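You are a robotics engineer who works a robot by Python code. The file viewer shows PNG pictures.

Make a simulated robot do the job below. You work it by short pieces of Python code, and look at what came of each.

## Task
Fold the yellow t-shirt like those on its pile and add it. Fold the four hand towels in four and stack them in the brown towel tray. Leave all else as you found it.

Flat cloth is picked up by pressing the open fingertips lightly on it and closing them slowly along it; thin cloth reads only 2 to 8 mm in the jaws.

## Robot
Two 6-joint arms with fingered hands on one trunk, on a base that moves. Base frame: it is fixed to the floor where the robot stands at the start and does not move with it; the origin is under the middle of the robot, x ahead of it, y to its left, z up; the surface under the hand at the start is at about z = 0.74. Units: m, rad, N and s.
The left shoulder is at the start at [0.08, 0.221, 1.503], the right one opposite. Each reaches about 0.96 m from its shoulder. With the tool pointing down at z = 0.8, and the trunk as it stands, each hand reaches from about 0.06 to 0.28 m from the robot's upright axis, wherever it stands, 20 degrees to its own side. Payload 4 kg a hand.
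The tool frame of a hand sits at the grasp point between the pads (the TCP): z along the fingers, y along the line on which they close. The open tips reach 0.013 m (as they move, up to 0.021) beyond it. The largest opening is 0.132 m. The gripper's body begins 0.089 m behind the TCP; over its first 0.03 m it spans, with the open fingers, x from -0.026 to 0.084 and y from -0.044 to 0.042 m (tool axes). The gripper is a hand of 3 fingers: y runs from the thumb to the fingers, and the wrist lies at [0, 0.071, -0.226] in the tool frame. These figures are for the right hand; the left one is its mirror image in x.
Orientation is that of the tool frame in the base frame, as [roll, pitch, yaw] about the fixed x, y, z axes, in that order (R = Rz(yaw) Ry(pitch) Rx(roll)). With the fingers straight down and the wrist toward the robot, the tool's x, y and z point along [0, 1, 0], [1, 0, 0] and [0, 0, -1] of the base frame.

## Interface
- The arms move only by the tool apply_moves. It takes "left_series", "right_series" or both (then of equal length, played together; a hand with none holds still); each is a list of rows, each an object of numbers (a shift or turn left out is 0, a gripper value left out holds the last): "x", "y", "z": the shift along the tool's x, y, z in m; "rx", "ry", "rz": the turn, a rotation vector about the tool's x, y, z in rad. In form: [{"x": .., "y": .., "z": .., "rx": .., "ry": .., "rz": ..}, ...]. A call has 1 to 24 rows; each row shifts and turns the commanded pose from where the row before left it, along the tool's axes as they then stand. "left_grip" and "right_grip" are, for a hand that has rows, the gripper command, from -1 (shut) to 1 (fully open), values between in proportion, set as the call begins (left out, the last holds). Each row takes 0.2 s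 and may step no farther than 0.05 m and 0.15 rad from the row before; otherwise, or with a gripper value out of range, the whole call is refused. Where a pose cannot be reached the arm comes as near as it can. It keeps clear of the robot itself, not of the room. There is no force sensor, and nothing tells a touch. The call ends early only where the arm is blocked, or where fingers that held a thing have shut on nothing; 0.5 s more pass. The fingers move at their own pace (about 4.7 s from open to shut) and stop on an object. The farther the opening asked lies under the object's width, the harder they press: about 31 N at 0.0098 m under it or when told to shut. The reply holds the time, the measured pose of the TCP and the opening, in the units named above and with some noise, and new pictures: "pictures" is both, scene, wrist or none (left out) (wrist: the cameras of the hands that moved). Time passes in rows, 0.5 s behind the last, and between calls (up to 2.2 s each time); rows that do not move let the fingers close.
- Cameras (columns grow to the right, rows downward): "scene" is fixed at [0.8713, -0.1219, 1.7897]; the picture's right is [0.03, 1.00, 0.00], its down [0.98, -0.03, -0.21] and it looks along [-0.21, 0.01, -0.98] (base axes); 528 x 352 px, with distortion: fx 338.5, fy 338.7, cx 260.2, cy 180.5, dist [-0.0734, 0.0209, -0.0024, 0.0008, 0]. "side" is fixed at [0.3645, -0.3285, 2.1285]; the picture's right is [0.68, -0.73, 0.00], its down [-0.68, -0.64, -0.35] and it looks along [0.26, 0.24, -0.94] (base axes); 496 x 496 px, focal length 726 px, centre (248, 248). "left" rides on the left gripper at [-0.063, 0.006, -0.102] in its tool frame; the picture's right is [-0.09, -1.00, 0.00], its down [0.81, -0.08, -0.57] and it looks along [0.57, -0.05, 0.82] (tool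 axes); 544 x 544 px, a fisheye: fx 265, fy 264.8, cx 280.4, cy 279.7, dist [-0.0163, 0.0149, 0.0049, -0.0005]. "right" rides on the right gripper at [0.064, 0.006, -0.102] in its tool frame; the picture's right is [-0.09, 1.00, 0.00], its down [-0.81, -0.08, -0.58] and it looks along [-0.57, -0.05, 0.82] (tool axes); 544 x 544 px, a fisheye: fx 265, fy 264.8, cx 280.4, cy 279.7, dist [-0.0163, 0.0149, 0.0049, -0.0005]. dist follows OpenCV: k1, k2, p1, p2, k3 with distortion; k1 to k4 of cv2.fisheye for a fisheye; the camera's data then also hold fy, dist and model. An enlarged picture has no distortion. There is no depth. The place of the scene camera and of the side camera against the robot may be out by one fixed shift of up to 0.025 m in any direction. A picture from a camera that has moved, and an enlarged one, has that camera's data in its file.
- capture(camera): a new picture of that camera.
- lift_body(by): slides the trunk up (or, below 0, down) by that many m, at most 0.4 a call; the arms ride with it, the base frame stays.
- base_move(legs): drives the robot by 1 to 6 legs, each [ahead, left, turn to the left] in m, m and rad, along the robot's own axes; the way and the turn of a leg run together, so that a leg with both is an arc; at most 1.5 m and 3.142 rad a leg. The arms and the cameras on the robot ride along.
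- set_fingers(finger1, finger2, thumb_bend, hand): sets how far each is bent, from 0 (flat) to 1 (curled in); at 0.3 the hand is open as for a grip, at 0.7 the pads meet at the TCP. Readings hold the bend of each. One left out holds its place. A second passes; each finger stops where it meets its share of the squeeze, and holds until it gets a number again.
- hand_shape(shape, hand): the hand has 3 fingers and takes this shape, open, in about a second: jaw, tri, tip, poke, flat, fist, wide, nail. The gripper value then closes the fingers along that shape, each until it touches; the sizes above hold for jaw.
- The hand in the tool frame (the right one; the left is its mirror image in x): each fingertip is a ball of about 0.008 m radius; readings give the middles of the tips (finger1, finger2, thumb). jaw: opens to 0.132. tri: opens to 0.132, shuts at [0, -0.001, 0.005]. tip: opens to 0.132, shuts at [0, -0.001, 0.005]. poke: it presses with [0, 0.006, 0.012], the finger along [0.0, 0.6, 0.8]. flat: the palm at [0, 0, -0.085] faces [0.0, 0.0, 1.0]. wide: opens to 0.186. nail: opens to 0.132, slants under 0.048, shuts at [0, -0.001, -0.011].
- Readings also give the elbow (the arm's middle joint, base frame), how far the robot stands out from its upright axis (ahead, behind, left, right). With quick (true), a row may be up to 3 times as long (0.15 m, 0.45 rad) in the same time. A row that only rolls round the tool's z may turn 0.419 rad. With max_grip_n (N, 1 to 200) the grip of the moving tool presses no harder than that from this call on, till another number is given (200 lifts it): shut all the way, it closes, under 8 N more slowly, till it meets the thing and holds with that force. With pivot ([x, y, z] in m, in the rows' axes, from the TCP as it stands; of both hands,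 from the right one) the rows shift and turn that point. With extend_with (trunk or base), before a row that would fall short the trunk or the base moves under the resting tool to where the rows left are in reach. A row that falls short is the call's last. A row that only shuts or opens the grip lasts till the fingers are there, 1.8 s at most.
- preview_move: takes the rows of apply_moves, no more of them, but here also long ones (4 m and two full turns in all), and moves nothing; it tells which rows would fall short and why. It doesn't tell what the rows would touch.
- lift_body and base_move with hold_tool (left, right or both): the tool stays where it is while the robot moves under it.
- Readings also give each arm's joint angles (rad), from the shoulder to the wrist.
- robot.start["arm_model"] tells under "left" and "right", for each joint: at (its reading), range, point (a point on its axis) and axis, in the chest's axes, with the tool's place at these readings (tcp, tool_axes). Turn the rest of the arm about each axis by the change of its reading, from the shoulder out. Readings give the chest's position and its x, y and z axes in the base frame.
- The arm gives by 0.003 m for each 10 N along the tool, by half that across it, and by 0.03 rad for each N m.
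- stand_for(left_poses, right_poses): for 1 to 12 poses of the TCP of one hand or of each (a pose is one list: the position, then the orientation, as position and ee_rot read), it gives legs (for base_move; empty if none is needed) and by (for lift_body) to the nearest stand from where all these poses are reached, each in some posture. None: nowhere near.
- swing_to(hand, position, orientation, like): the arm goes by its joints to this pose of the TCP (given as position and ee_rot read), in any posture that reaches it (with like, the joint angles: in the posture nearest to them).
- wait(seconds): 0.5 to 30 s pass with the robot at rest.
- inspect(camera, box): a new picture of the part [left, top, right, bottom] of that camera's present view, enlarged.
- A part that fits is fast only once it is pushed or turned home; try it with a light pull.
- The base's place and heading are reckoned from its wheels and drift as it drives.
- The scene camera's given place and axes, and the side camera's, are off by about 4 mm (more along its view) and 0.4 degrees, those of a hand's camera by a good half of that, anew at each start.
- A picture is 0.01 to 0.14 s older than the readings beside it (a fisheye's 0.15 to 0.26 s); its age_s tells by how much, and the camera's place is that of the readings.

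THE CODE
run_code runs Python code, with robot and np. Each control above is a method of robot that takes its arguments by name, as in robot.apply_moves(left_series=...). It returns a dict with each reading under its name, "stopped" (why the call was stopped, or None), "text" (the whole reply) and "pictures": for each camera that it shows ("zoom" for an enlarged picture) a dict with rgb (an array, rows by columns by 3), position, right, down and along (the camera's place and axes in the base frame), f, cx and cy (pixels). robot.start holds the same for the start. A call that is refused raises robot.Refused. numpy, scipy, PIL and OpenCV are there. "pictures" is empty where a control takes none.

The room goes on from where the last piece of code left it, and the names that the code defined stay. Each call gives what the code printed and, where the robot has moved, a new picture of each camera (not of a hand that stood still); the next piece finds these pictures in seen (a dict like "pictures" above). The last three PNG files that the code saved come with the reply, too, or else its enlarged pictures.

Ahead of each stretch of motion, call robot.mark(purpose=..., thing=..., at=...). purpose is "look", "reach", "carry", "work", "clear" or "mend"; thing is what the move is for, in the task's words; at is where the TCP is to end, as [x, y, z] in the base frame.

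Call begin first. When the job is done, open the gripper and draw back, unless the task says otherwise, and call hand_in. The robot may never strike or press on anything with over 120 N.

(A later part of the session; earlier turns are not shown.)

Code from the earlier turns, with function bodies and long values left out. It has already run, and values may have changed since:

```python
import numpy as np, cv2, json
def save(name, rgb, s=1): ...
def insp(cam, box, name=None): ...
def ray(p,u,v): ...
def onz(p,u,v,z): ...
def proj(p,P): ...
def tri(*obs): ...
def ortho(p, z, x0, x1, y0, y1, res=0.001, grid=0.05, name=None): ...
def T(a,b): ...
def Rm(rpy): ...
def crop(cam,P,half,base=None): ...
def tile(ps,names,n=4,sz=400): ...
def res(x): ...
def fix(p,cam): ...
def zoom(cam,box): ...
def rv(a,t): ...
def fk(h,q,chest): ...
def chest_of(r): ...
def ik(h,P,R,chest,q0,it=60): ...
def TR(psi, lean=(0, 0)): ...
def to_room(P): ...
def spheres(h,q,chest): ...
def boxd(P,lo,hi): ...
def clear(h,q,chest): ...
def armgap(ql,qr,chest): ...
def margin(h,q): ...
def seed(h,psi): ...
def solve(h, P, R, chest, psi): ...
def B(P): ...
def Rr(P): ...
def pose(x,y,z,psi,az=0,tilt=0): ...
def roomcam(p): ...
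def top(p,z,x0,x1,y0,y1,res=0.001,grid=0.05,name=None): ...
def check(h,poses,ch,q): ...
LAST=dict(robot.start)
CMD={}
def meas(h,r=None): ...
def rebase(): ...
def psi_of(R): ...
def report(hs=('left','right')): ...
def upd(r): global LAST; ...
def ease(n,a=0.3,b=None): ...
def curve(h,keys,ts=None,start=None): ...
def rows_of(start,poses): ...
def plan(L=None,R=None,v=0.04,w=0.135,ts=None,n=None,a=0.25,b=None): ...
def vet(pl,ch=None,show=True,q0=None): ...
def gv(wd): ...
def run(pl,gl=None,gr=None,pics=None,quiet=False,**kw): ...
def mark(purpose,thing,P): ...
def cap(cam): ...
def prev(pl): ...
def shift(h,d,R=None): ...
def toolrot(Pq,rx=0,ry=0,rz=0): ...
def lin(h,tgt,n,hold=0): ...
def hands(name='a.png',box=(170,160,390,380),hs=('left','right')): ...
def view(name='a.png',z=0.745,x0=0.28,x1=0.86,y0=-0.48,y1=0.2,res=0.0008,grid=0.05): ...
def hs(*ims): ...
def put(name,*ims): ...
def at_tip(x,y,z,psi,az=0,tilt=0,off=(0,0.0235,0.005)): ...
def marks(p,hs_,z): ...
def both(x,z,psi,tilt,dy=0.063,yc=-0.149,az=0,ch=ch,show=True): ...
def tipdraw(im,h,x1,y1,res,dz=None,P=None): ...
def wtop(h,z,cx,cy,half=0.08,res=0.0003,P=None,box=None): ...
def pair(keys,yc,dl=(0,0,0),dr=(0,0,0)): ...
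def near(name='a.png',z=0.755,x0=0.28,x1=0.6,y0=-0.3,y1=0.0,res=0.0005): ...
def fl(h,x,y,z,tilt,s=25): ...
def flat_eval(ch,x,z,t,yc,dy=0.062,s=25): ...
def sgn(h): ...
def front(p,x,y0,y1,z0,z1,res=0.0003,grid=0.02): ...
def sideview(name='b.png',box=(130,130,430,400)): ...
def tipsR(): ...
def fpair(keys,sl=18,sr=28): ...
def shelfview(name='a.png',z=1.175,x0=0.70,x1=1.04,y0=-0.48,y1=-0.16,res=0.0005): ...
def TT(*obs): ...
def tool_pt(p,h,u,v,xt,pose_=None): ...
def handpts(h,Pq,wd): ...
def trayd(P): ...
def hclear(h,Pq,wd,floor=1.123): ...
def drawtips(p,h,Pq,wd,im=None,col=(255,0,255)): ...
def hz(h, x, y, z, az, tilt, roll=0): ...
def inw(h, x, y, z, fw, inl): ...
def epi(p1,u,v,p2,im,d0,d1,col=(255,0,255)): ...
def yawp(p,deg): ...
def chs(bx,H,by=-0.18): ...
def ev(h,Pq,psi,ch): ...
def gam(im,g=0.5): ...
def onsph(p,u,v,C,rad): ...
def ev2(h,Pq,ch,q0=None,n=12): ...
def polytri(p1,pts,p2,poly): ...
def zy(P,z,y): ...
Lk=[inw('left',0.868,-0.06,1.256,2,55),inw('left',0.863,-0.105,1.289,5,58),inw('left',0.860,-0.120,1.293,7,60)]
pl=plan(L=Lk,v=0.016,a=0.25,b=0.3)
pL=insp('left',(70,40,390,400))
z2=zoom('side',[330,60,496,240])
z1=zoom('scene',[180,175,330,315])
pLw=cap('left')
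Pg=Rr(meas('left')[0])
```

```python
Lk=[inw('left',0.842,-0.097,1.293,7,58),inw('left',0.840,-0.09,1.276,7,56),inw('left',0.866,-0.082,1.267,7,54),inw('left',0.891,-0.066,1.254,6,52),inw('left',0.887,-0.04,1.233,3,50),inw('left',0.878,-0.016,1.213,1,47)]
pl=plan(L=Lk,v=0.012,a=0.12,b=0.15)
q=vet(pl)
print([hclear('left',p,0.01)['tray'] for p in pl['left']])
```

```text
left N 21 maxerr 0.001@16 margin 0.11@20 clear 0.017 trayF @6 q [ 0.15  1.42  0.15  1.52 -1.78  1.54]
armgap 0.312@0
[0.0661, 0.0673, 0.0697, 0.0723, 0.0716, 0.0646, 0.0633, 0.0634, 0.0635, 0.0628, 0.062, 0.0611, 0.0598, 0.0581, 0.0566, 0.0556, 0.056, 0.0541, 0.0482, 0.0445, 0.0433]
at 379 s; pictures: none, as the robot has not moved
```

```python
Lk=[inw('left',0.842,-0.097,1.293,7,58),inw('left',0.840,-0.09,1.276,7,56),inw('left',0.866,-0.082,1.267,7,54),inw('left',0.891,-0.066,1.254,7,52),inw('left',0.887,-0.04,1.233,5,50),inw('left',0.878,-0.016,1.213,3,47)]
pl=plan(L=Lk,v=0.012,a=0.12,b=0.15)
q=vet(pl)
def okprev(pl):
    N=len(next(iter(pl.values())));idx=np.unique(np.linspace(0,N-1,min(N,24)).round().astype(int))
    r=robot.preview_move(**{h+'_series':rows_of(CMD[h],[pl[h][i] for i in idx]) for h in pl});ok=r['text'].startswith('every row')
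    if not ok:print(r['text'])
    return ok
if okprev(pl):
    mark('carry','white hand towel',Lk[-1])
    r=run(pl)
    shelfview('b.png',1.15,0.72,1.02,-0.22,0.16)
    put('a.png',gam(insp('left',(100,40,400,400))['rgb'],0.6),gam(zoom('side',[290,60,450,230])['rgb'],1.3))
```

```text
left N 21 maxerr 0.000@0 margin 0.23@20 clear 0.017 trayF @6 q [ 0.16  1.29  0.42  1.55 -1.78  1.65]
armgap 0.312@0
left [ 0.8776 -0.0158  1.2138] psi 87 err mm [-0.4  0.2  0.8] rot [-0.005 -0.003  0.004] w 0.0116 [0.73, 0.73, 0.64] tipz [1.21   1.2119 1.2245]
t 384.0 chest [0.1006, -0.1799, 1.3733] stopped None
at 384 s; pictures: scene, left, side, b.png, a.png
```

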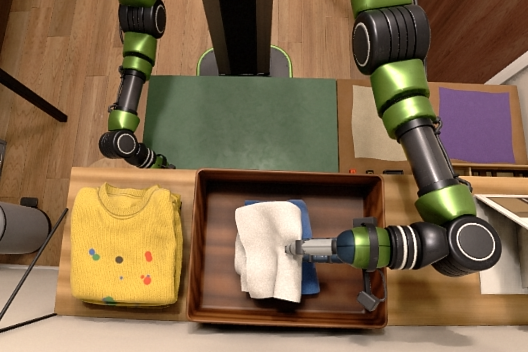

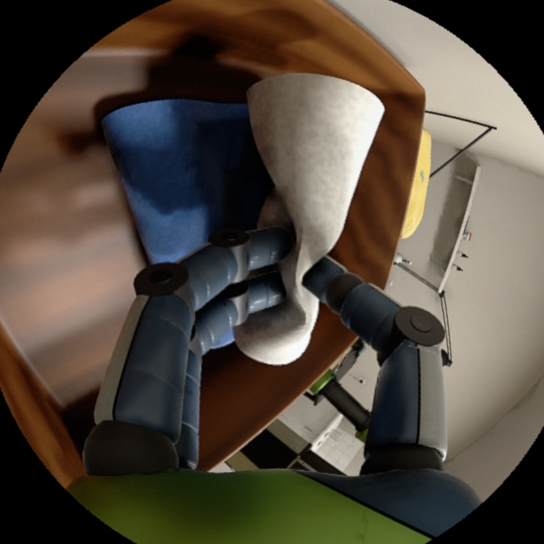

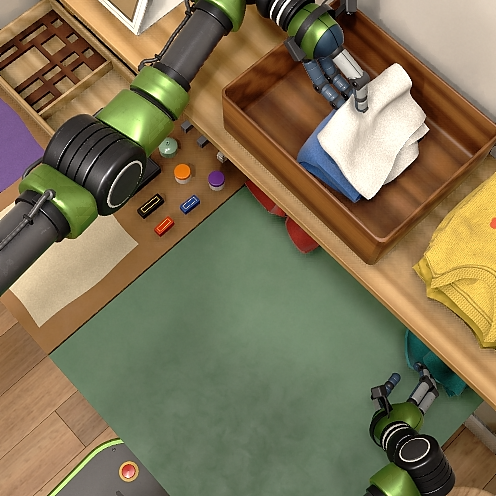

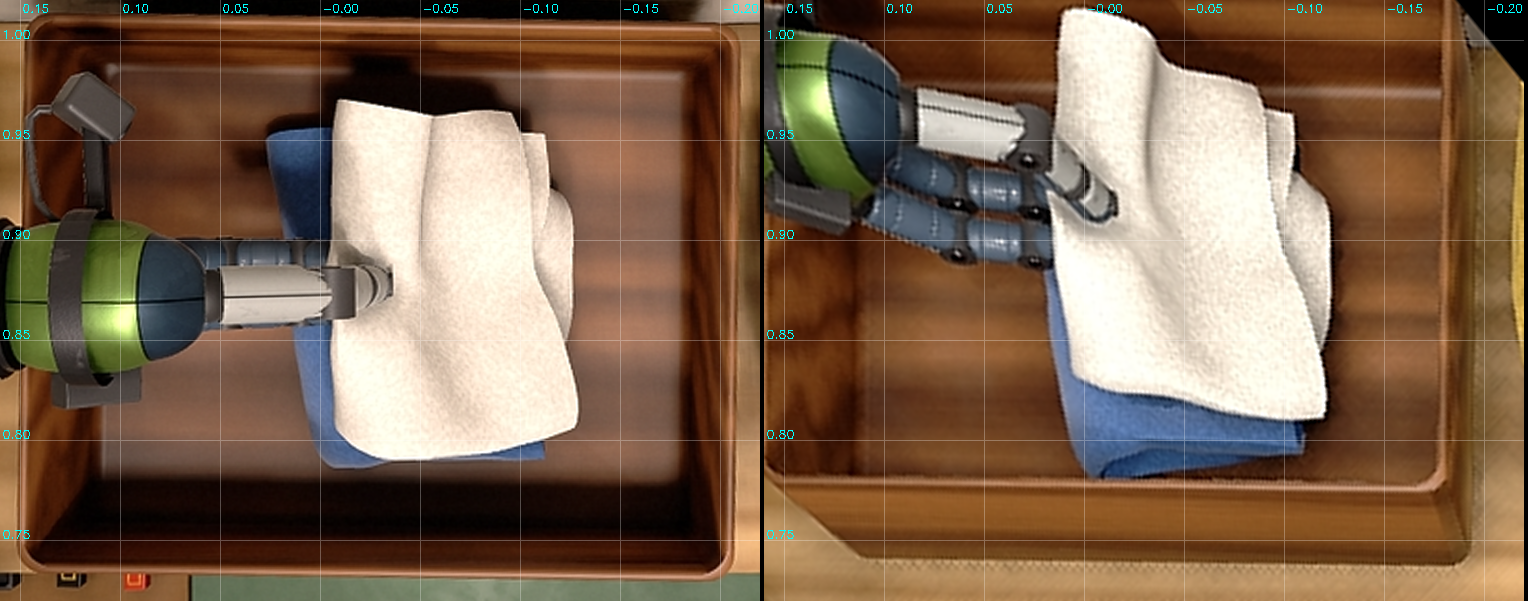

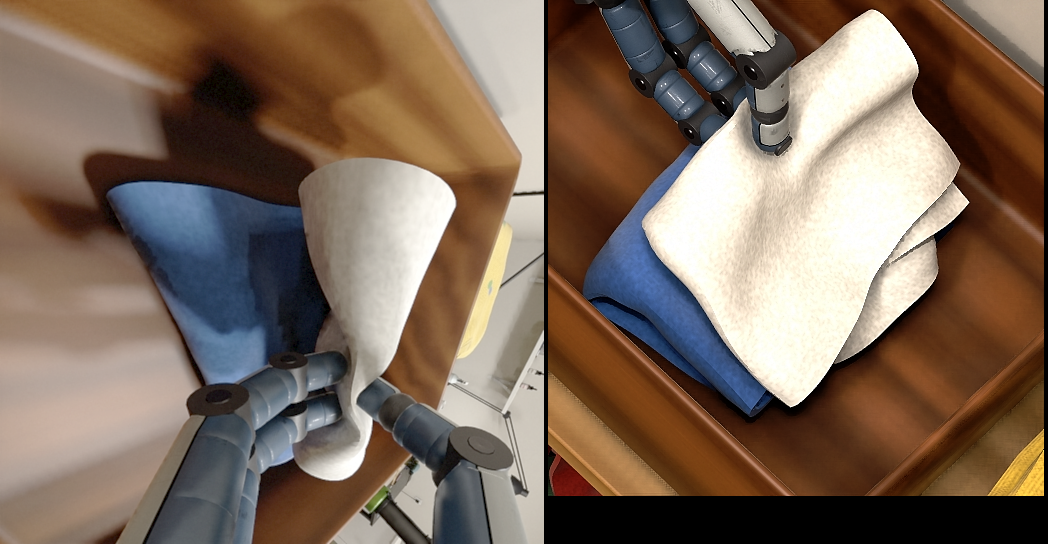

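```python
Lk=[inw('left',0.873,-0.045,1.265,4,45),inw('left',0.871,-0.02,1.305,5,38),inw('left',0.871,0.045,1.305,6,33),inw('left',0.871,0.07,1.285,6,32)]
pl=plan(L=Lk,v=0.02,a=0.2,b=0.3)
q=vet(pl)
print([hclear('left',p,0.01)['tray'] for p in pl['left']])
sv=dict(CMD);CMD['left']=Lk[-1]
Mk=[inw('left',0.871,0.066,1.25,5,30),inw('left',0.871,0.025,1.243,3,12),inw('left',0.871,-0.025,1.228,2,-5),inw('left',0.871,-0.065,1.203,1,-16),inw('left',0.871,-0.085,1.177,0,-22)]
pm=plan(L=Mk,v=0.014,a=0.15,b=0.2);vet(pm,q0=q)
print([hclear('left',p,0.01)['tray'] for p in pm['left']],hclear('left',Mk[-1],0.034,1.142))
CMD.update(sv)
```

```text
left N 17 maxerr 0.000@8 margin 0.10@16 clear 0.031 lantern @16 q [ 0.23  1.42  0.51  1.35 -1.9   1.74]
armgap 0.312@5
[0.0466, 0.056, 0.067, 0.0787, 0.0927, 0.1013, 0.1068, 0.1085, 0.1031, 0.0953, 0.0886, 0.0826, 0.0765, 0.0668, 0.0586, 0.0537, 0.0521]
left N 25 maxerr 0.000@2 margin 0.06@13 clear 0.029 trayR @24 q [-0.27  1.41  0.45  0.31 -1.78  1.87]
armgap 0.297@24
[0.0496, 0.0422, 0.0314, 0.0237, 0.0258, 0.0297, 0.0348, 0.0412, 0.0484, 0.0554, 0.0624, 0.0699, 0.0779, 0.0863, 0.0951, 0.0969, 0.0969, 0.0845, 0.0696, 0.0551, 0.0433, 0.0355, 0.0302, 0.0269, 0.0256] {'tray': 0.0226, 'floor': 0.013}
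at 384 s; pictures: none, as the robot has not moved
```

```python
if okprev(pl):
    mark('mend','white hand towel',Lk[-1])
    r=run(pl)
    pL=insp('left',(100,40,440,400));z2=zoom('side',[260,0,430,170]);z1=zoom('scene',[265,175,415,315])
    put('a.png',gam(pL['rgb'],0.7),gam(z2['rgb'],1.3),gam(z1['rgb'],1.3))
```

```text
left [0.8693 0.0704 1.2862] psi 87 err mm [-1.7  0.4  1.2] rot [-0.001  0.003  0.005] w 0.0113 [0.72, 0.73, 0.64] tipz [1.2832 1.2819 1.2921]
t 388.0 chest [0.1007, -0.1796, 1.3733] stopped None
at 388 s; pictures: scene, left, side, a.png
```

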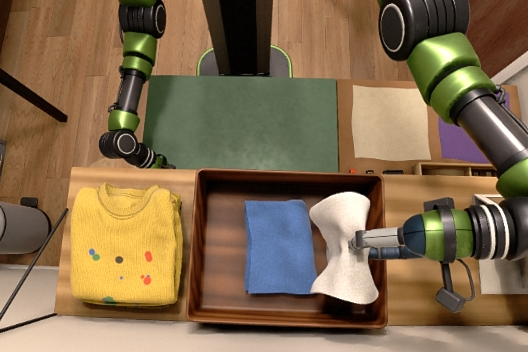

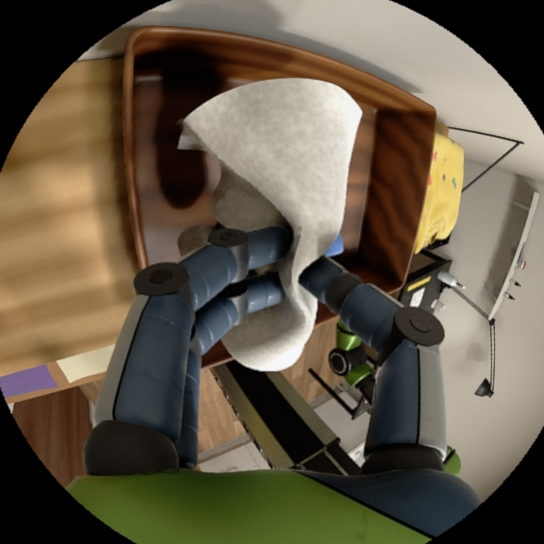

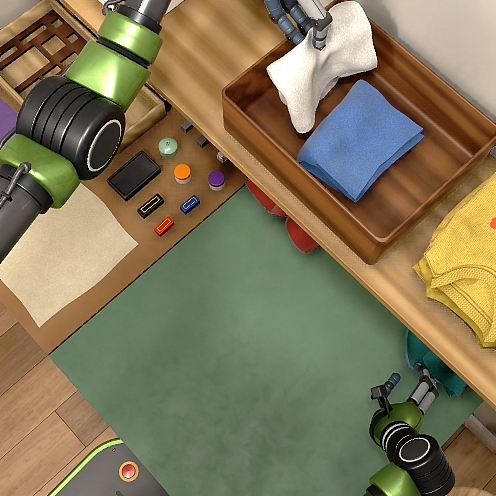

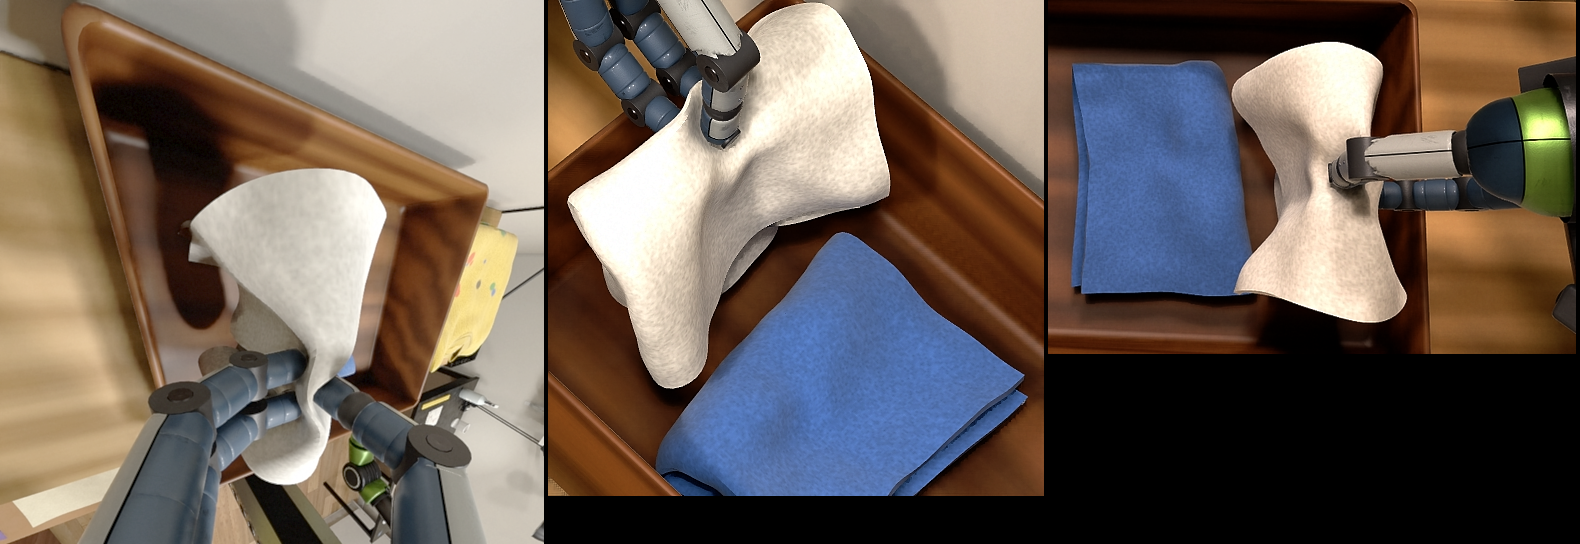

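```python
print('near',TT((z1,190,88),(z2,118,387)));print('far',TT((z1,187,290),(z2,341,195)))
print('blue fold near',TT((z1,168,62),(z2,115,455)),'far',TT((z1,205,293),(z2,297,233)))
print(polytri(z1,[(226,170),(228,215),(205,255)],z2,[(160,330),(175,270),(210,232),(260,218),(320,208)]))
```

```text
near (array([0.8088, 0.0133, 1.1746]), array([0.0035, 0.0035]))
far (array([0.9445, 0.0003, 1.219 ]), array([0.0003, 0.0003]))
blue fold near (array([ 0.7882, -0.003 ,  1.1545]), array([0.0004, 0.0004])) far (array([0.9538, 0.0242, 1.1494]), array([0.0009, 0.0009]))
(226, 170) [0.8671 0.039  1.1539] 0.0 [165. 310.]
(228, 215) [0.8977 0.0287 1.2105] 0.0 [233. 226.]
(205, 255) [0.9233 0.0127 1.2126] 0.0002 [292. 213.]
[[0.8671 0.039  1.1539]
 [0.8977 0.0287 1.2105]
 [0.9233 0.0127 1.2126]]
at 388 s; pictures: none, as the robot has not moved
```

```python
Mk=[inw('left',0.873,0.068,1.265,4,16),inw('left',0.873,0.057,1.243,4,2),inw('left',0.873,0.02,1.234,3,-9),inw('left',0.873,-0.025,1.222,2,-16),inw('left',0.873,-0.06,1.203,1,-20)]
pm=plan(L=Mk,v=0.014,w=0.11,a=0.15,b=0.2);q=vet(pm)
print([hclear('left',p,0.01)['tray'] for p in pm['left']],okprev(pm))
```

```text
left N 31 maxerr 0.000@4 margin 0.02@18 clear 0.032 lantern @0 q [-0.22  1.39  0.57  0.35 -1.86  1.86]
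armgap 0.301@30
[0.0519, 0.0516, 0.051, 0.0502, 0.0491, 0.0478, 0.0465, 0.0451, 0.0438, 0.0424, 0.041, 0.0397, 0.0388, 0.0384, 0.0387, 0.0399, 0.0428, 0.048, 0.0551, 0.0634, 0.0723, 0.0823, 0.0943, 0.0949, 0.0908, 0.0788, 0.0691, 0.0617, 0.0565, 0.0535, 0.0525] True
at 388 s; pictures: scene, side
```

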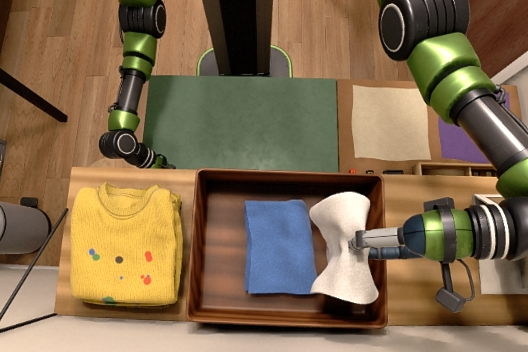

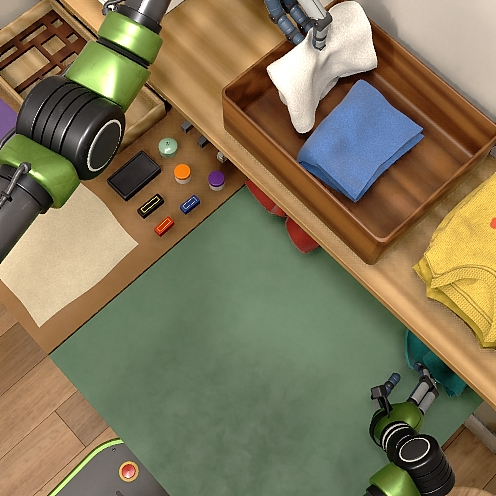

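```python
Mk=[inw('left',0.873,0.068,1.265,5,16),inw('left',0.873,0.057,1.243,6,2),inw('left',0.873,0.02,1.234,5,-9),inw('left',0.873,-0.025,1.222,3,-16),inw('left',0.873,-0.06,1.203,1,-20)]
pm=plan(L=Mk,v=0.013,w=0.09,ts=[1,2,3.2,4.5,5.7],a=0.15,b=0.2);q=vet(pm)
if okprev(pm):
    mark('carry','white hand towel',Mk[-1])
    r=run(pm)
    shelfview('b.png',1.15,0.72,1.02,-0.22,0.16)
    put('a.png',gam(insp('left',(60,40,400,400))['rgb'],0.8),gam(zoom('side',[280,60,440,220])['rgb'],1.3))
```

```text
left N 22 maxerr 0.000@19 margin 0.02@10 clear 0.033 lantern @0 q [-0.22  1.39  0.57  0.35 -1.86  1.86]
armgap 0.301@21
left [ 0.8723 -0.0607  1.2047] psi 90 err mm [-0.7 -0.7  1.7] rot [-0.001  0.001  0.   ] w 0.0106 [0.71, 0.72, 0.64] tipz [1.2026 1.2028 1.1983]
t 393.4 chest [0.1006, -0.1809, 1.3733] stopped None
at 393 s; pictures: scene, left, side, b.png, a.png
```

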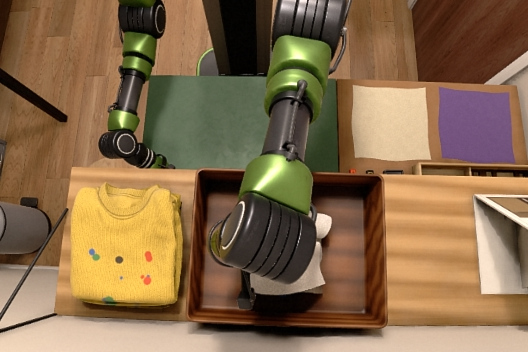

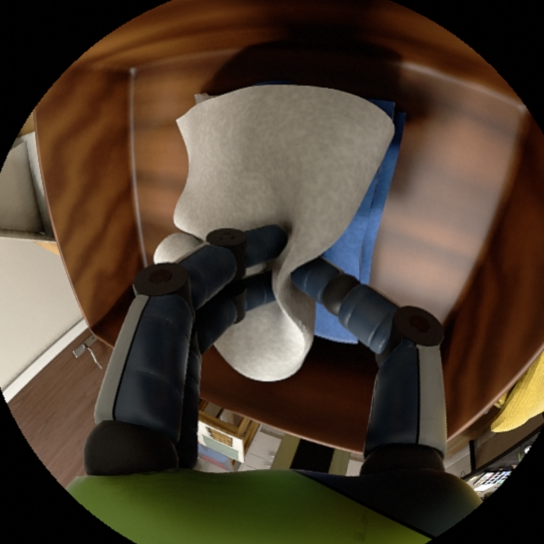

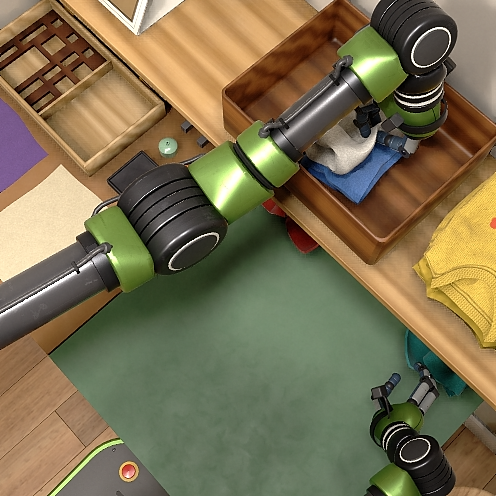

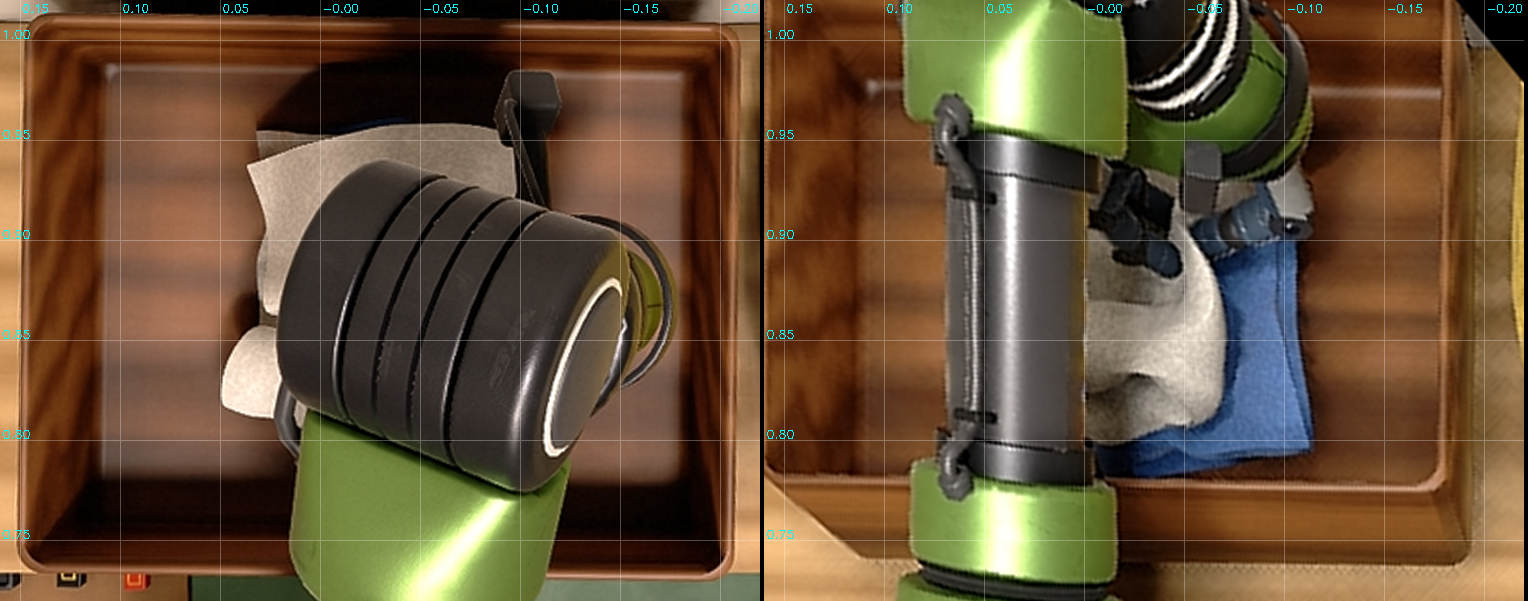

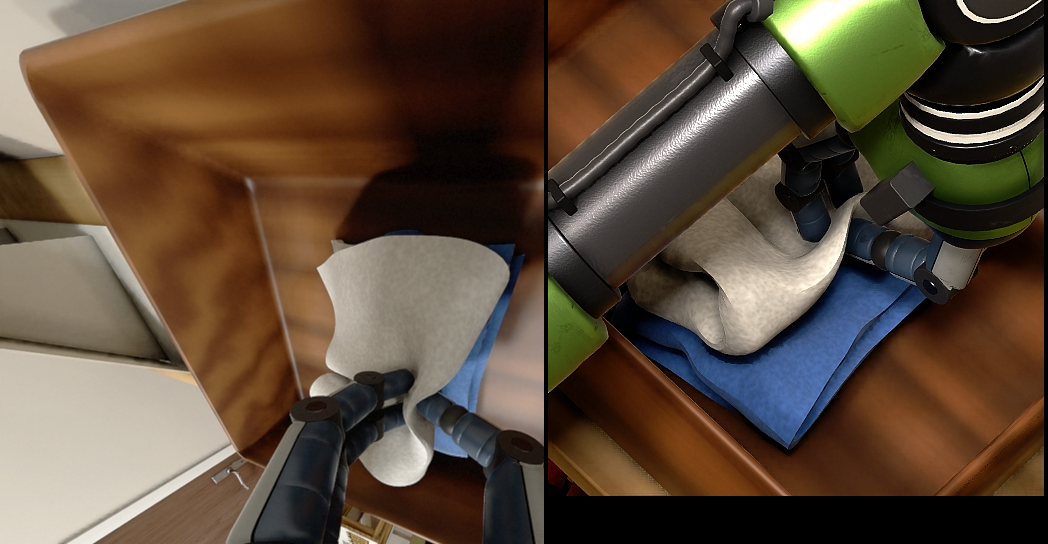

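```python
Mk=[inw('left',0.874,-0.082,1.19,0,-22),inw('left',0.874,-0.09,1.175,0,-22)]
pm=plan(L=Mk,v=0.01,a=0.3,b=0.4);q=vet(pm)
print([hclear('left',p,0.01)['tray'] for p in pm['left']],hclear('left',Mk[-1],0.03,1.142))
sv=dict(CMD);CMD['left']=Mk[-1]
Wk=[inw('left',0.874,-0.099,1.186,0,-19),inw('left',0.873,-0.10,1.225,2,-8),inw('left',0.865,-0.04,1.275,6,18),inw('left',0.845,0.045,1.295,12,36)]
pw=plan(L=Wk,v=0.025);vet(pw,q0=q);print([tuple(hclear('left',p,0.03,1.142).values()) for p in pw['left']])
CMD.update(sv)
```

```text
left N 7 maxerr 0.000@4 margin 0.15@0 clear 0.024 trayR @6 q [-0.27  1.46  0.34  0.31 -1.72  1.85]
armgap 0.296@6
[0.05, 0.0428, 0.0343, 0.0277, 0.0234, 0.0212, 0.0206] {'tray': 0.0181, 'floor': 0.0117}
left N 15 maxerr 0.000@1 margin 0.12@14 clear 0.019 trayR @1 q [ 0.23  1.2   0.96  1.49 -1.89  1.91]
armgap 0.296@0
[(0.0157, 0.0146), (0.0106, 0.0231), (0.0127, 0.0374), (0.0267, 0.057), (0.0397, 0.0736), (0.0543, 0.0874), (0.0728, 0.0959), (0.0923, 0.103), (0.1031, 0.1091), (0.1028, 0.1142), (0.0952, 0.1186), (0.0804, 0.1221), (0.0703, 0.124), (0.0647, 0.125), (0.0629, 0.1253)]
at 393 s; pictures: none, as the robot has not moved
```

```python
mark('carry','white hand towel',Mk[-1])
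run(pm,quiet=True)
mark('clear','white hand towel',Wk[-1])
run({'left':[CMD['left']]*3},gl=0.032,quiet=True)
pw=plan(L=Wk,v=0.025)
r=run(pw)
shelfview('b.png',1.158,0.72,1.02,-0.22,0.16)
put('a.png',gam(insp('left',(130,20,400,290))['rgb'],1.0),gam(zoom('side',[280,60,440,220])['rgb'],1.3))
```

```text
left [0.8443 0.0459 1.2962] psi 82 err mm [-0.7  0.9  1.2] rot [ 0.004 -0.002  0.003] w 0.0329 [0.6, 0.6, 0.6] tipz [1.2805 1.2755 1.3079]
t 400.8 chest [0.1005, -0.1797, 1.3733] stopped None
at 401 s; pictures: scene, left, side, b.png, a.png
```

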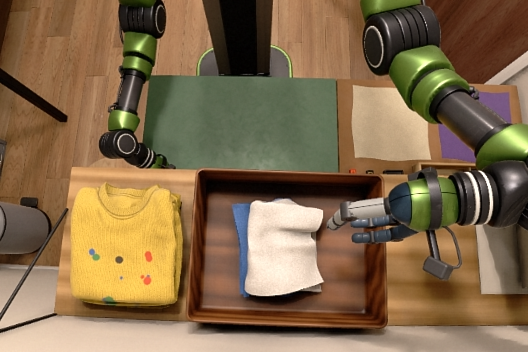

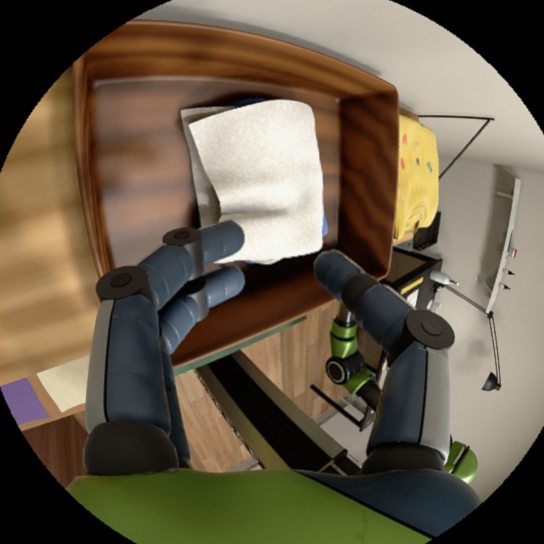

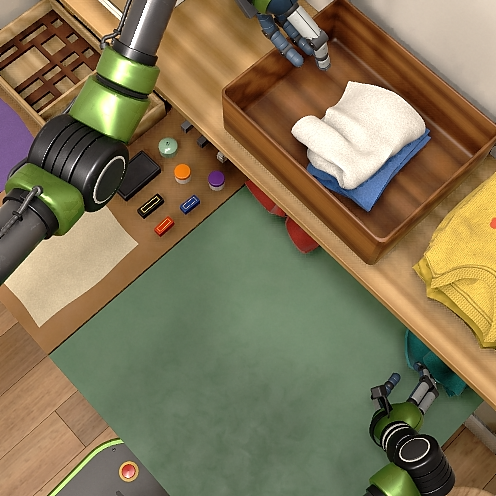

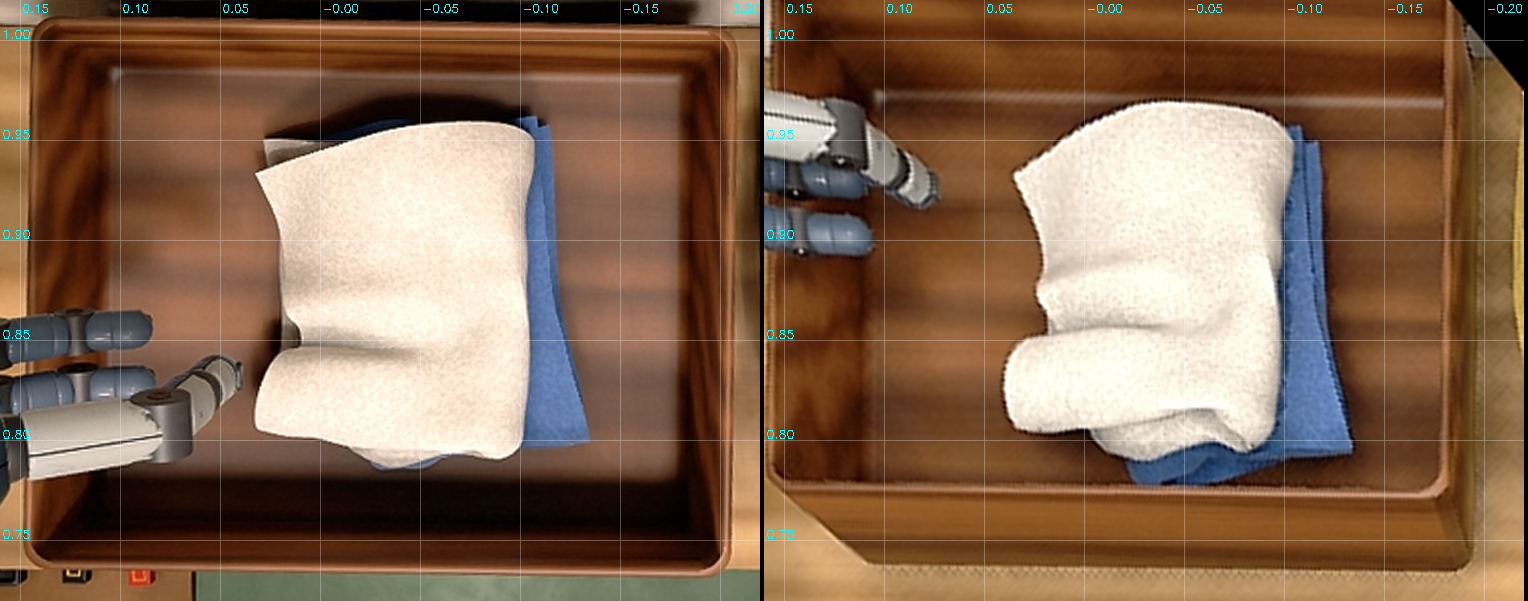

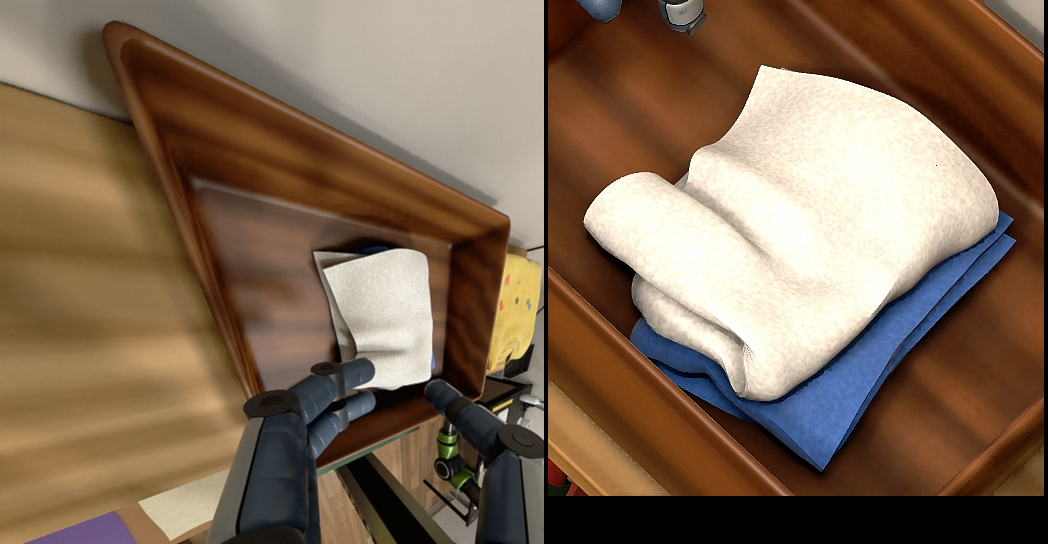

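```python
a=insp('left',(165,90,345,280));z2=zoom('side',[285,100,385,215]);z1=zoom('scene',[228,192,335,303])
put('a.png',gam(a['rgb'],1.5),gam(z2['rgb'],1.6),gam(z1['rgb'],1.6))
for nm,p,q_ in[('far corner',(z1,0,0),None)][:0]:pass
print(z1['rgb'].shape,z2['rgb'].shape)
```

```text
(354, 528, 3) (496, 496, 3)
at 401 s; pictures: a.png
```

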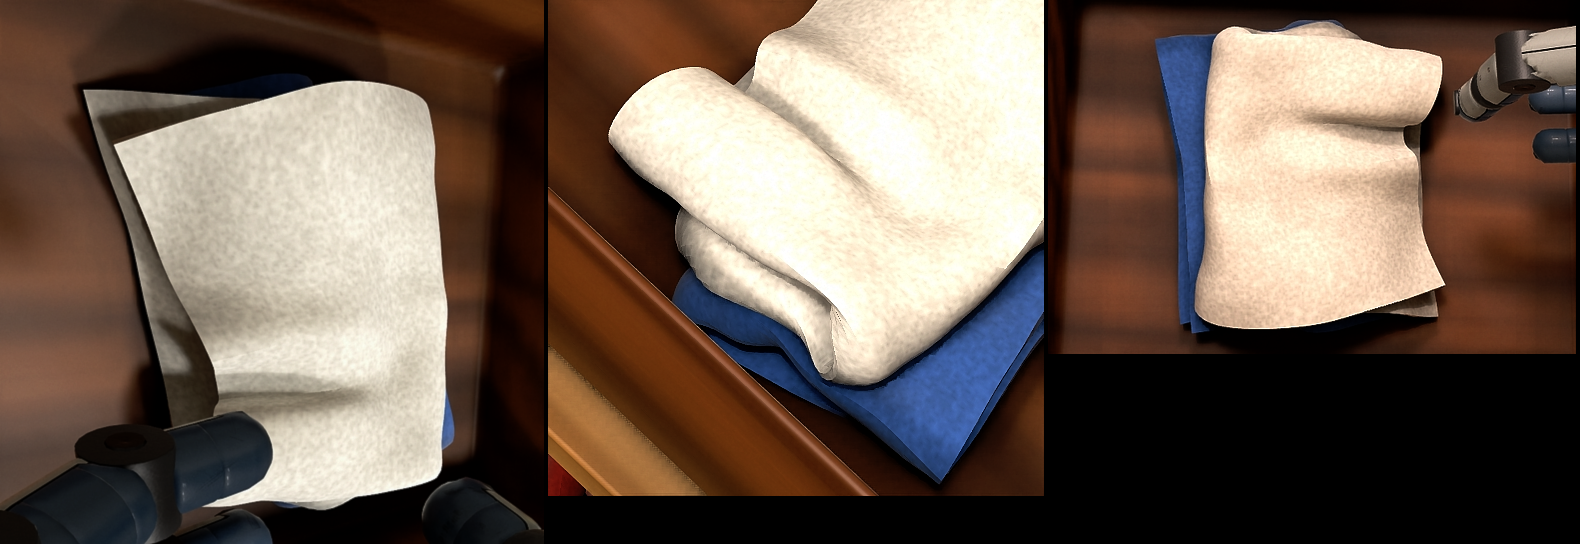

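```python
def handpts2(h,Pq,wd):
    P,r=handpts(h,Pq,wd);sx=1 if h=='right' else -1
    E=np.array([[sx*0.055,0.015,-0.15,0.012],[sx*0.068,0.02,-0.135,0.01],[sx*0.045,0.006,-0.115,0.014]])
    return np.vstack([P,Rr(E[:,:3]@Pq[1].T+Pq[0])]),np.r_[r,E[:,3]]
def hgap(pl_,pr_,wl=0.01,wr=0.01):
    a,ra=handpts2('left',pl_,wl);b,rb=handpts2('right',pr_,wr)
    return round(float((np.linalg.norm(a[:,None]-b[None],axis=2)-ra[:,None]-rb[None]).min()),3)
def pairev(L_,R_,ch=None,wl=0.035,wr=0.01,floor=1.143):
    ch=ch or chest_of(LAST)
    ql,el=solve('left',*L_,ch,90);qr,er=solve('right',*R_,ch,-90)
    print('L e%.3f m%.2f c%.3f %s'%(el,margin('left',ql),clear('left',ql,ch)[0],hclear('left',L_,wl,floor)),'| R e%.3f m%.2f c%.3f %s'%(er,margin('right',qr),clear('right',qr,ch)[0],hclear('right',R_,wr,floor)),'| hgap',hgap(L_,R_,wl,wr),'armgap %.3f'%armgap(ql,qr,ch),np.round(ql[3:],2),np.round(qr[3:],2))
print('right pinch');pairev(inw('left',0.85,0.06,1.30,12,36),inw('right',0.823,-0.093,1.163,6,12),wr=0.035)
print('left pinch')
for fwl,inr,fwr in[(10,40,20),(14,40,25),(14,45,22),(18,45,28)]:
    pairev(inw('left',0.925,-0.094,1.165,fwl,-8),inw('right',0.823,-0.08,1.195,fwr,inr))
print('hang')
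for fwl,inl_,inr,fwr in[(18,0,40,20),(20,15,40,20),(22,-10,45,25)]:
    pairev(inw('left',0.925,0.005,1.29,fwl,inl_),inw('right',0.823,0.0,1.29,fwr,inr),wl=0.01)
print('set');pairev(inw('left',0.925,-0.095,1.175,15,-10),inw('right',0.823,-0.10,1.18,15,32),wl=0.03,wr=0.03)
zs=zoom('side',[300,70,445,215]);zc=zoom('scene',[228,192,335,303])
put('a.png',gam(zs['rgb'],1.5),gam(zc['rgb'],1.5))
```

```text
right pinch
L e0.000 m0.10 c0.033 {'tray': 0.0593, 'floor': 0.1279} | R e0.000 m0.31 c0.022 {'tray': 0.0197, 'floor': 0.0006} | hgap 0.111 armgap 0.154 [ 0.89  1.49 -1.9   1.87] [ 1.21  0.84 -1.7   2.15]
left pinch
L e0.000 m0.30 c0.017 {'tray': 0.0213, 'floor': 0.0056} | R e0.000 m0.53 c0.014 {'tray': 0.0139, 'floor': 0.0284} | hgap 0.002 armgap 0.001 [ 0.34  0.53 -1.52  1.71] [ 1.4   1.29 -1.47  1.89]
L e0.000 m0.41 c0.025 {'tray': 0.0213, 'floor': 0.0058} | R e0.000 m0.55 c0.011 {'tray': 0.0121, 'floor': 0.0279} | hgap 0.003 armgap -0.001 [ 0.65  0.51 -1.6   1.76] [ 1.45  1.28 -1.46  1.82]
L e0.000 m0.41 c0.025 {'tray': 0.0213, 'floor': 0.0058} | R e0.000 m0.56 c0.004 {'tray': 0.0048, 'floor': 0.0277} | hgap -0.0 armgap 0.002 [ 0.65  0.51 -1.6   1.76] [ 1.39  1.39 -1.45  1.8 ]
L e0.000 m0.40 c0.033 {'tray': 0.0213, 'floor': 0.0059} | R e0.000 m0.57 c0.002 {'tray': 0.0027, 'floor': 0.0271} | hgap 0.002 armgap 0.001 [ 0.82  0.5  -1.61  1.76] [ 1.43  1.38 -1.44  1.72]
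hang
L e0.000 m0.21 c0.034 {'tray': 0.074, 'floor': 0.1305} | R e0.000 m0.59 c0.070 {'tray': 0.075, 'floor': 0.1234} | hgap 0.023 armgap 0.023 [ 0.75  0.73 -1.8   1.72] [ 1.31  1.19 -1.41  2.02]
L e0.000 m0.24 c0.036 {'tray': 0.0713, 'floor': 0.1272} | R e0.000 m0.59 c0.070 {'tray': 0.075, 'floor': 0.1234} | hgap 0.044 armgap 0.048 [ 0.74  1.02 -1.76  1.67] [ 1.31  1.19 -1.41  2.02]
L e0.000 m0.19 c0.042 {'tray': 0.0766, 'floor': 0.132} | R e0.000 m0.63 c0.063 {'tray': 0.0753, 'floor': 0.1224} | hgap 0.009 armgap 0.013 [ 0.91  0.53 -1.81  1.74] [ 1.34  1.28 -1.38  1.91]
set
L e0.000 m0.39 c0.027 {'tray': 0.0198, 'floor': 0.0154} | R e0.000 m0.46 c-0.001 {'tray': 0.0, 'floor': 0.01} | hgap -0.007 armgap -0.003 [ 0.68  0.47 -1.61  1.77] [ 1.39  1.17 -1.55  2.  ]
at 401 s; pictures: a.png
```

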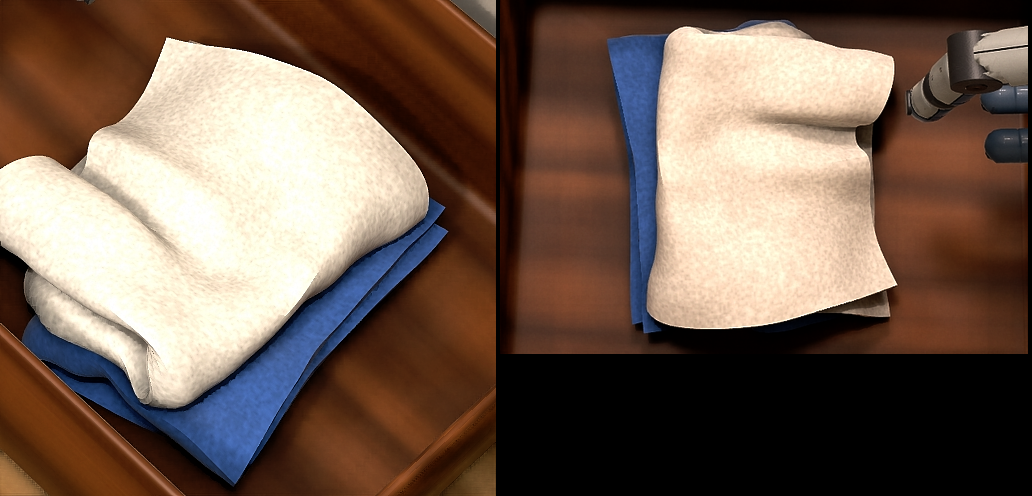

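```python
GL=inw('left',0.884,-0.0885,1.1635,5,-8)
Lk=[inw('left',0.87,-0.04,1.27,8,14),(GL[0]+[0,0,0.05],GL[1]),(GL[0]+[0,0,0.022],GL[1])]
Rk=[zy([0.66,-0.345,0.87],[0.75,0.36,-0.55],[0.55,-0.7,0.35]),inw('right',0.61,-0.35,1.03,50,35),inw('right',0.62,-0.34,1.22,40,45),inw('right',0.68,-0.30,1.32,28,45)]
pl=plan(L=Lk,R=Rk,v=0.04,a=0.25,b=0.35)
q=vet(pl);print(okprev(pl))
print([hclear('left',p,0.036)['tray'] for p in pl['left']])
print(hclear('left',GL,0.036,1.143))
for Lp,Rp in[(inw('left',0.884,-0.085,1.295,8,48),inw('right',0.815,-0.092,1.285,15,10)),(inw('left',0.884,-0.085,1.295,8,48),inw('right',0.815,-0.092,1.285,22,0)),(inw('left',0.884,-0.10,1.262,8,50),inw('right',0.812,-0.105,1.255,18,-5)),(inw('left',0.884,0.0,1.18,6,36),inw('right',0.812,-0.005,1.18,14,-5)),(inw('left',0.884,-0.03,1.215,6,46),inw('right',0.812,-0.035,1.21,16,-5))]:
    pairev(Lp,Rp,wl=0.01,wr=0.05)
```

```text
left N 27 maxerr 0.000@4 margin 0.12@0 clear 0.041 trayR @26 q [-0.2   1.3   0.7   0.55 -1.79  1.87]
right N 27 maxerr 0.000@1 margin 0.11@11 clear 0.055 table @0 q [ 0.32  0.73  2.    1.75 -1.73  2.24]
armgap 0.232@26
True
[0.0618, 0.0632, 0.0656, 0.0691, 0.0735, 0.0791, 0.0855, 0.0923, 0.099, 0.1046, 0.1055, 0.1026, 0.0997, 0.0966, 0.0874, 0.0769, 0.0666, 0.0575, 0.0494, 0.0427, 0.0369, 0.0329, 0.0297, 0.0278, 0.027, 0.0267, 0.0267]
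{'tray': 0.0267, 'floor': 0.004}
L e0.000 m0.32 c0.048 {'tray': 0.1003, 'floor': 0.1294} | R e0.000 m0.20 c0.093 {'tray': 0.0656, 'floor': 0.1206} | hgap 0.029 armgap 0.044 [ 0.67  1.58 -1.68  1.81] [ 1.35  0.77 -1.81  2.22]
L e0.000 m0.32 c0.048 {'tray': 0.1003, 'floor': 0.1294} | R e0.000 m0.15 c0.097 {'tray': 0.0681, 'floor': 0.1249} | hgap 0.033 armgap 0.042 [ 0.67  1.58 -1.68  1.81] [ 1.42  0.52 -1.85  2.16]
L e0.000 m0.35 c0.037 {'tray': 0.0731, 'floor': 0.0963} | R e0.000 m0.11 c0.073 {'tray': 0.0425, 'floor': 0.0965} | hgap 0.029 armgap 0.037 [ 0.67  1.6  -1.66  1.76] [ 1.38  0.47 -1.9   2.16]
L e0.000 m0.22 c0.024 {'tray': 0.03, 'floor': 0.0161} | R e0.000 m0.36 c0.022 {'tray': 0.0259, 'floor': 0.0214} | hgap 0.013 armgap 0.015 [ 0.53  1.36 -1.78  1.62] [ 1.09  0.4  -1.65  2.18]
L e0.000 m0.25 c0.030 {'tray': 0.0538, 'floor': 0.05} | R e0.000 m0.27 c0.036 {'tray': 0.034, 'floor': 0.0514} | hgap 0.026 armgap 0.032 [ 0.49  1.53 -1.76  1.64] [ 1.21  0.41 -1.74  2.17]
at 401 s; pictures: scene, side
```

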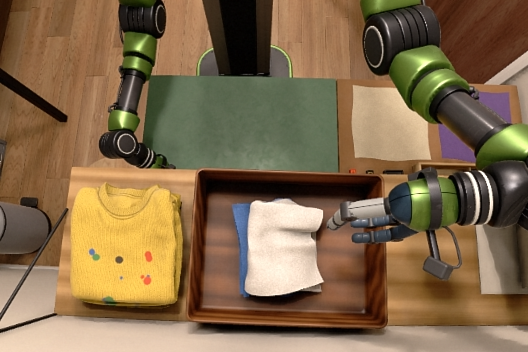

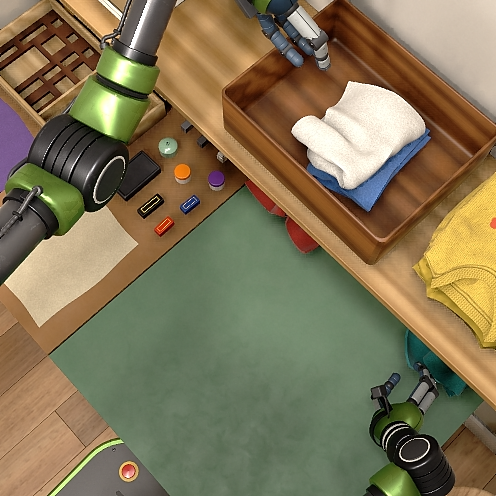

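```python
pl=plan(L=Lk,R=Rk,v=0.047,w=0.145,a=0.25,b=0.35);print(len(pl['left']))
mark('mend','white hand towel',Lk[-1])
r=run(pl,gl=0.038,gr=0.07)
put('a.png',gam(wtop('left',1.16,0.884,-0.085,half=0.09,res=0.0003),1.0),gam(insp('left',(140,60,430,400))['rgb'],0.9))
```

```text
23
left [ 0.8839 -0.0883  1.1866] psi 91 err mm [-0.1  0.2  1.1] rot [-0.001  0.002  0.001] w 0.0385 [0.58, 0.59, 0.58] tipz [1.1867 1.1847 1.178 ]
right [ 0.679  -0.2994  1.3211] psi -65 err mm [-1.   0.6  1.1] rot [ 0.    -0.006 -0.001] w 0.0695 [0.49, 0.49, 0.49] tipz [1.2966 1.2855 1.3462]
t 406.7 chest [0.1012, -0.1811, 1.3733] stopped None
at 407 s; pictures: scene, right, left, side, a.png
```

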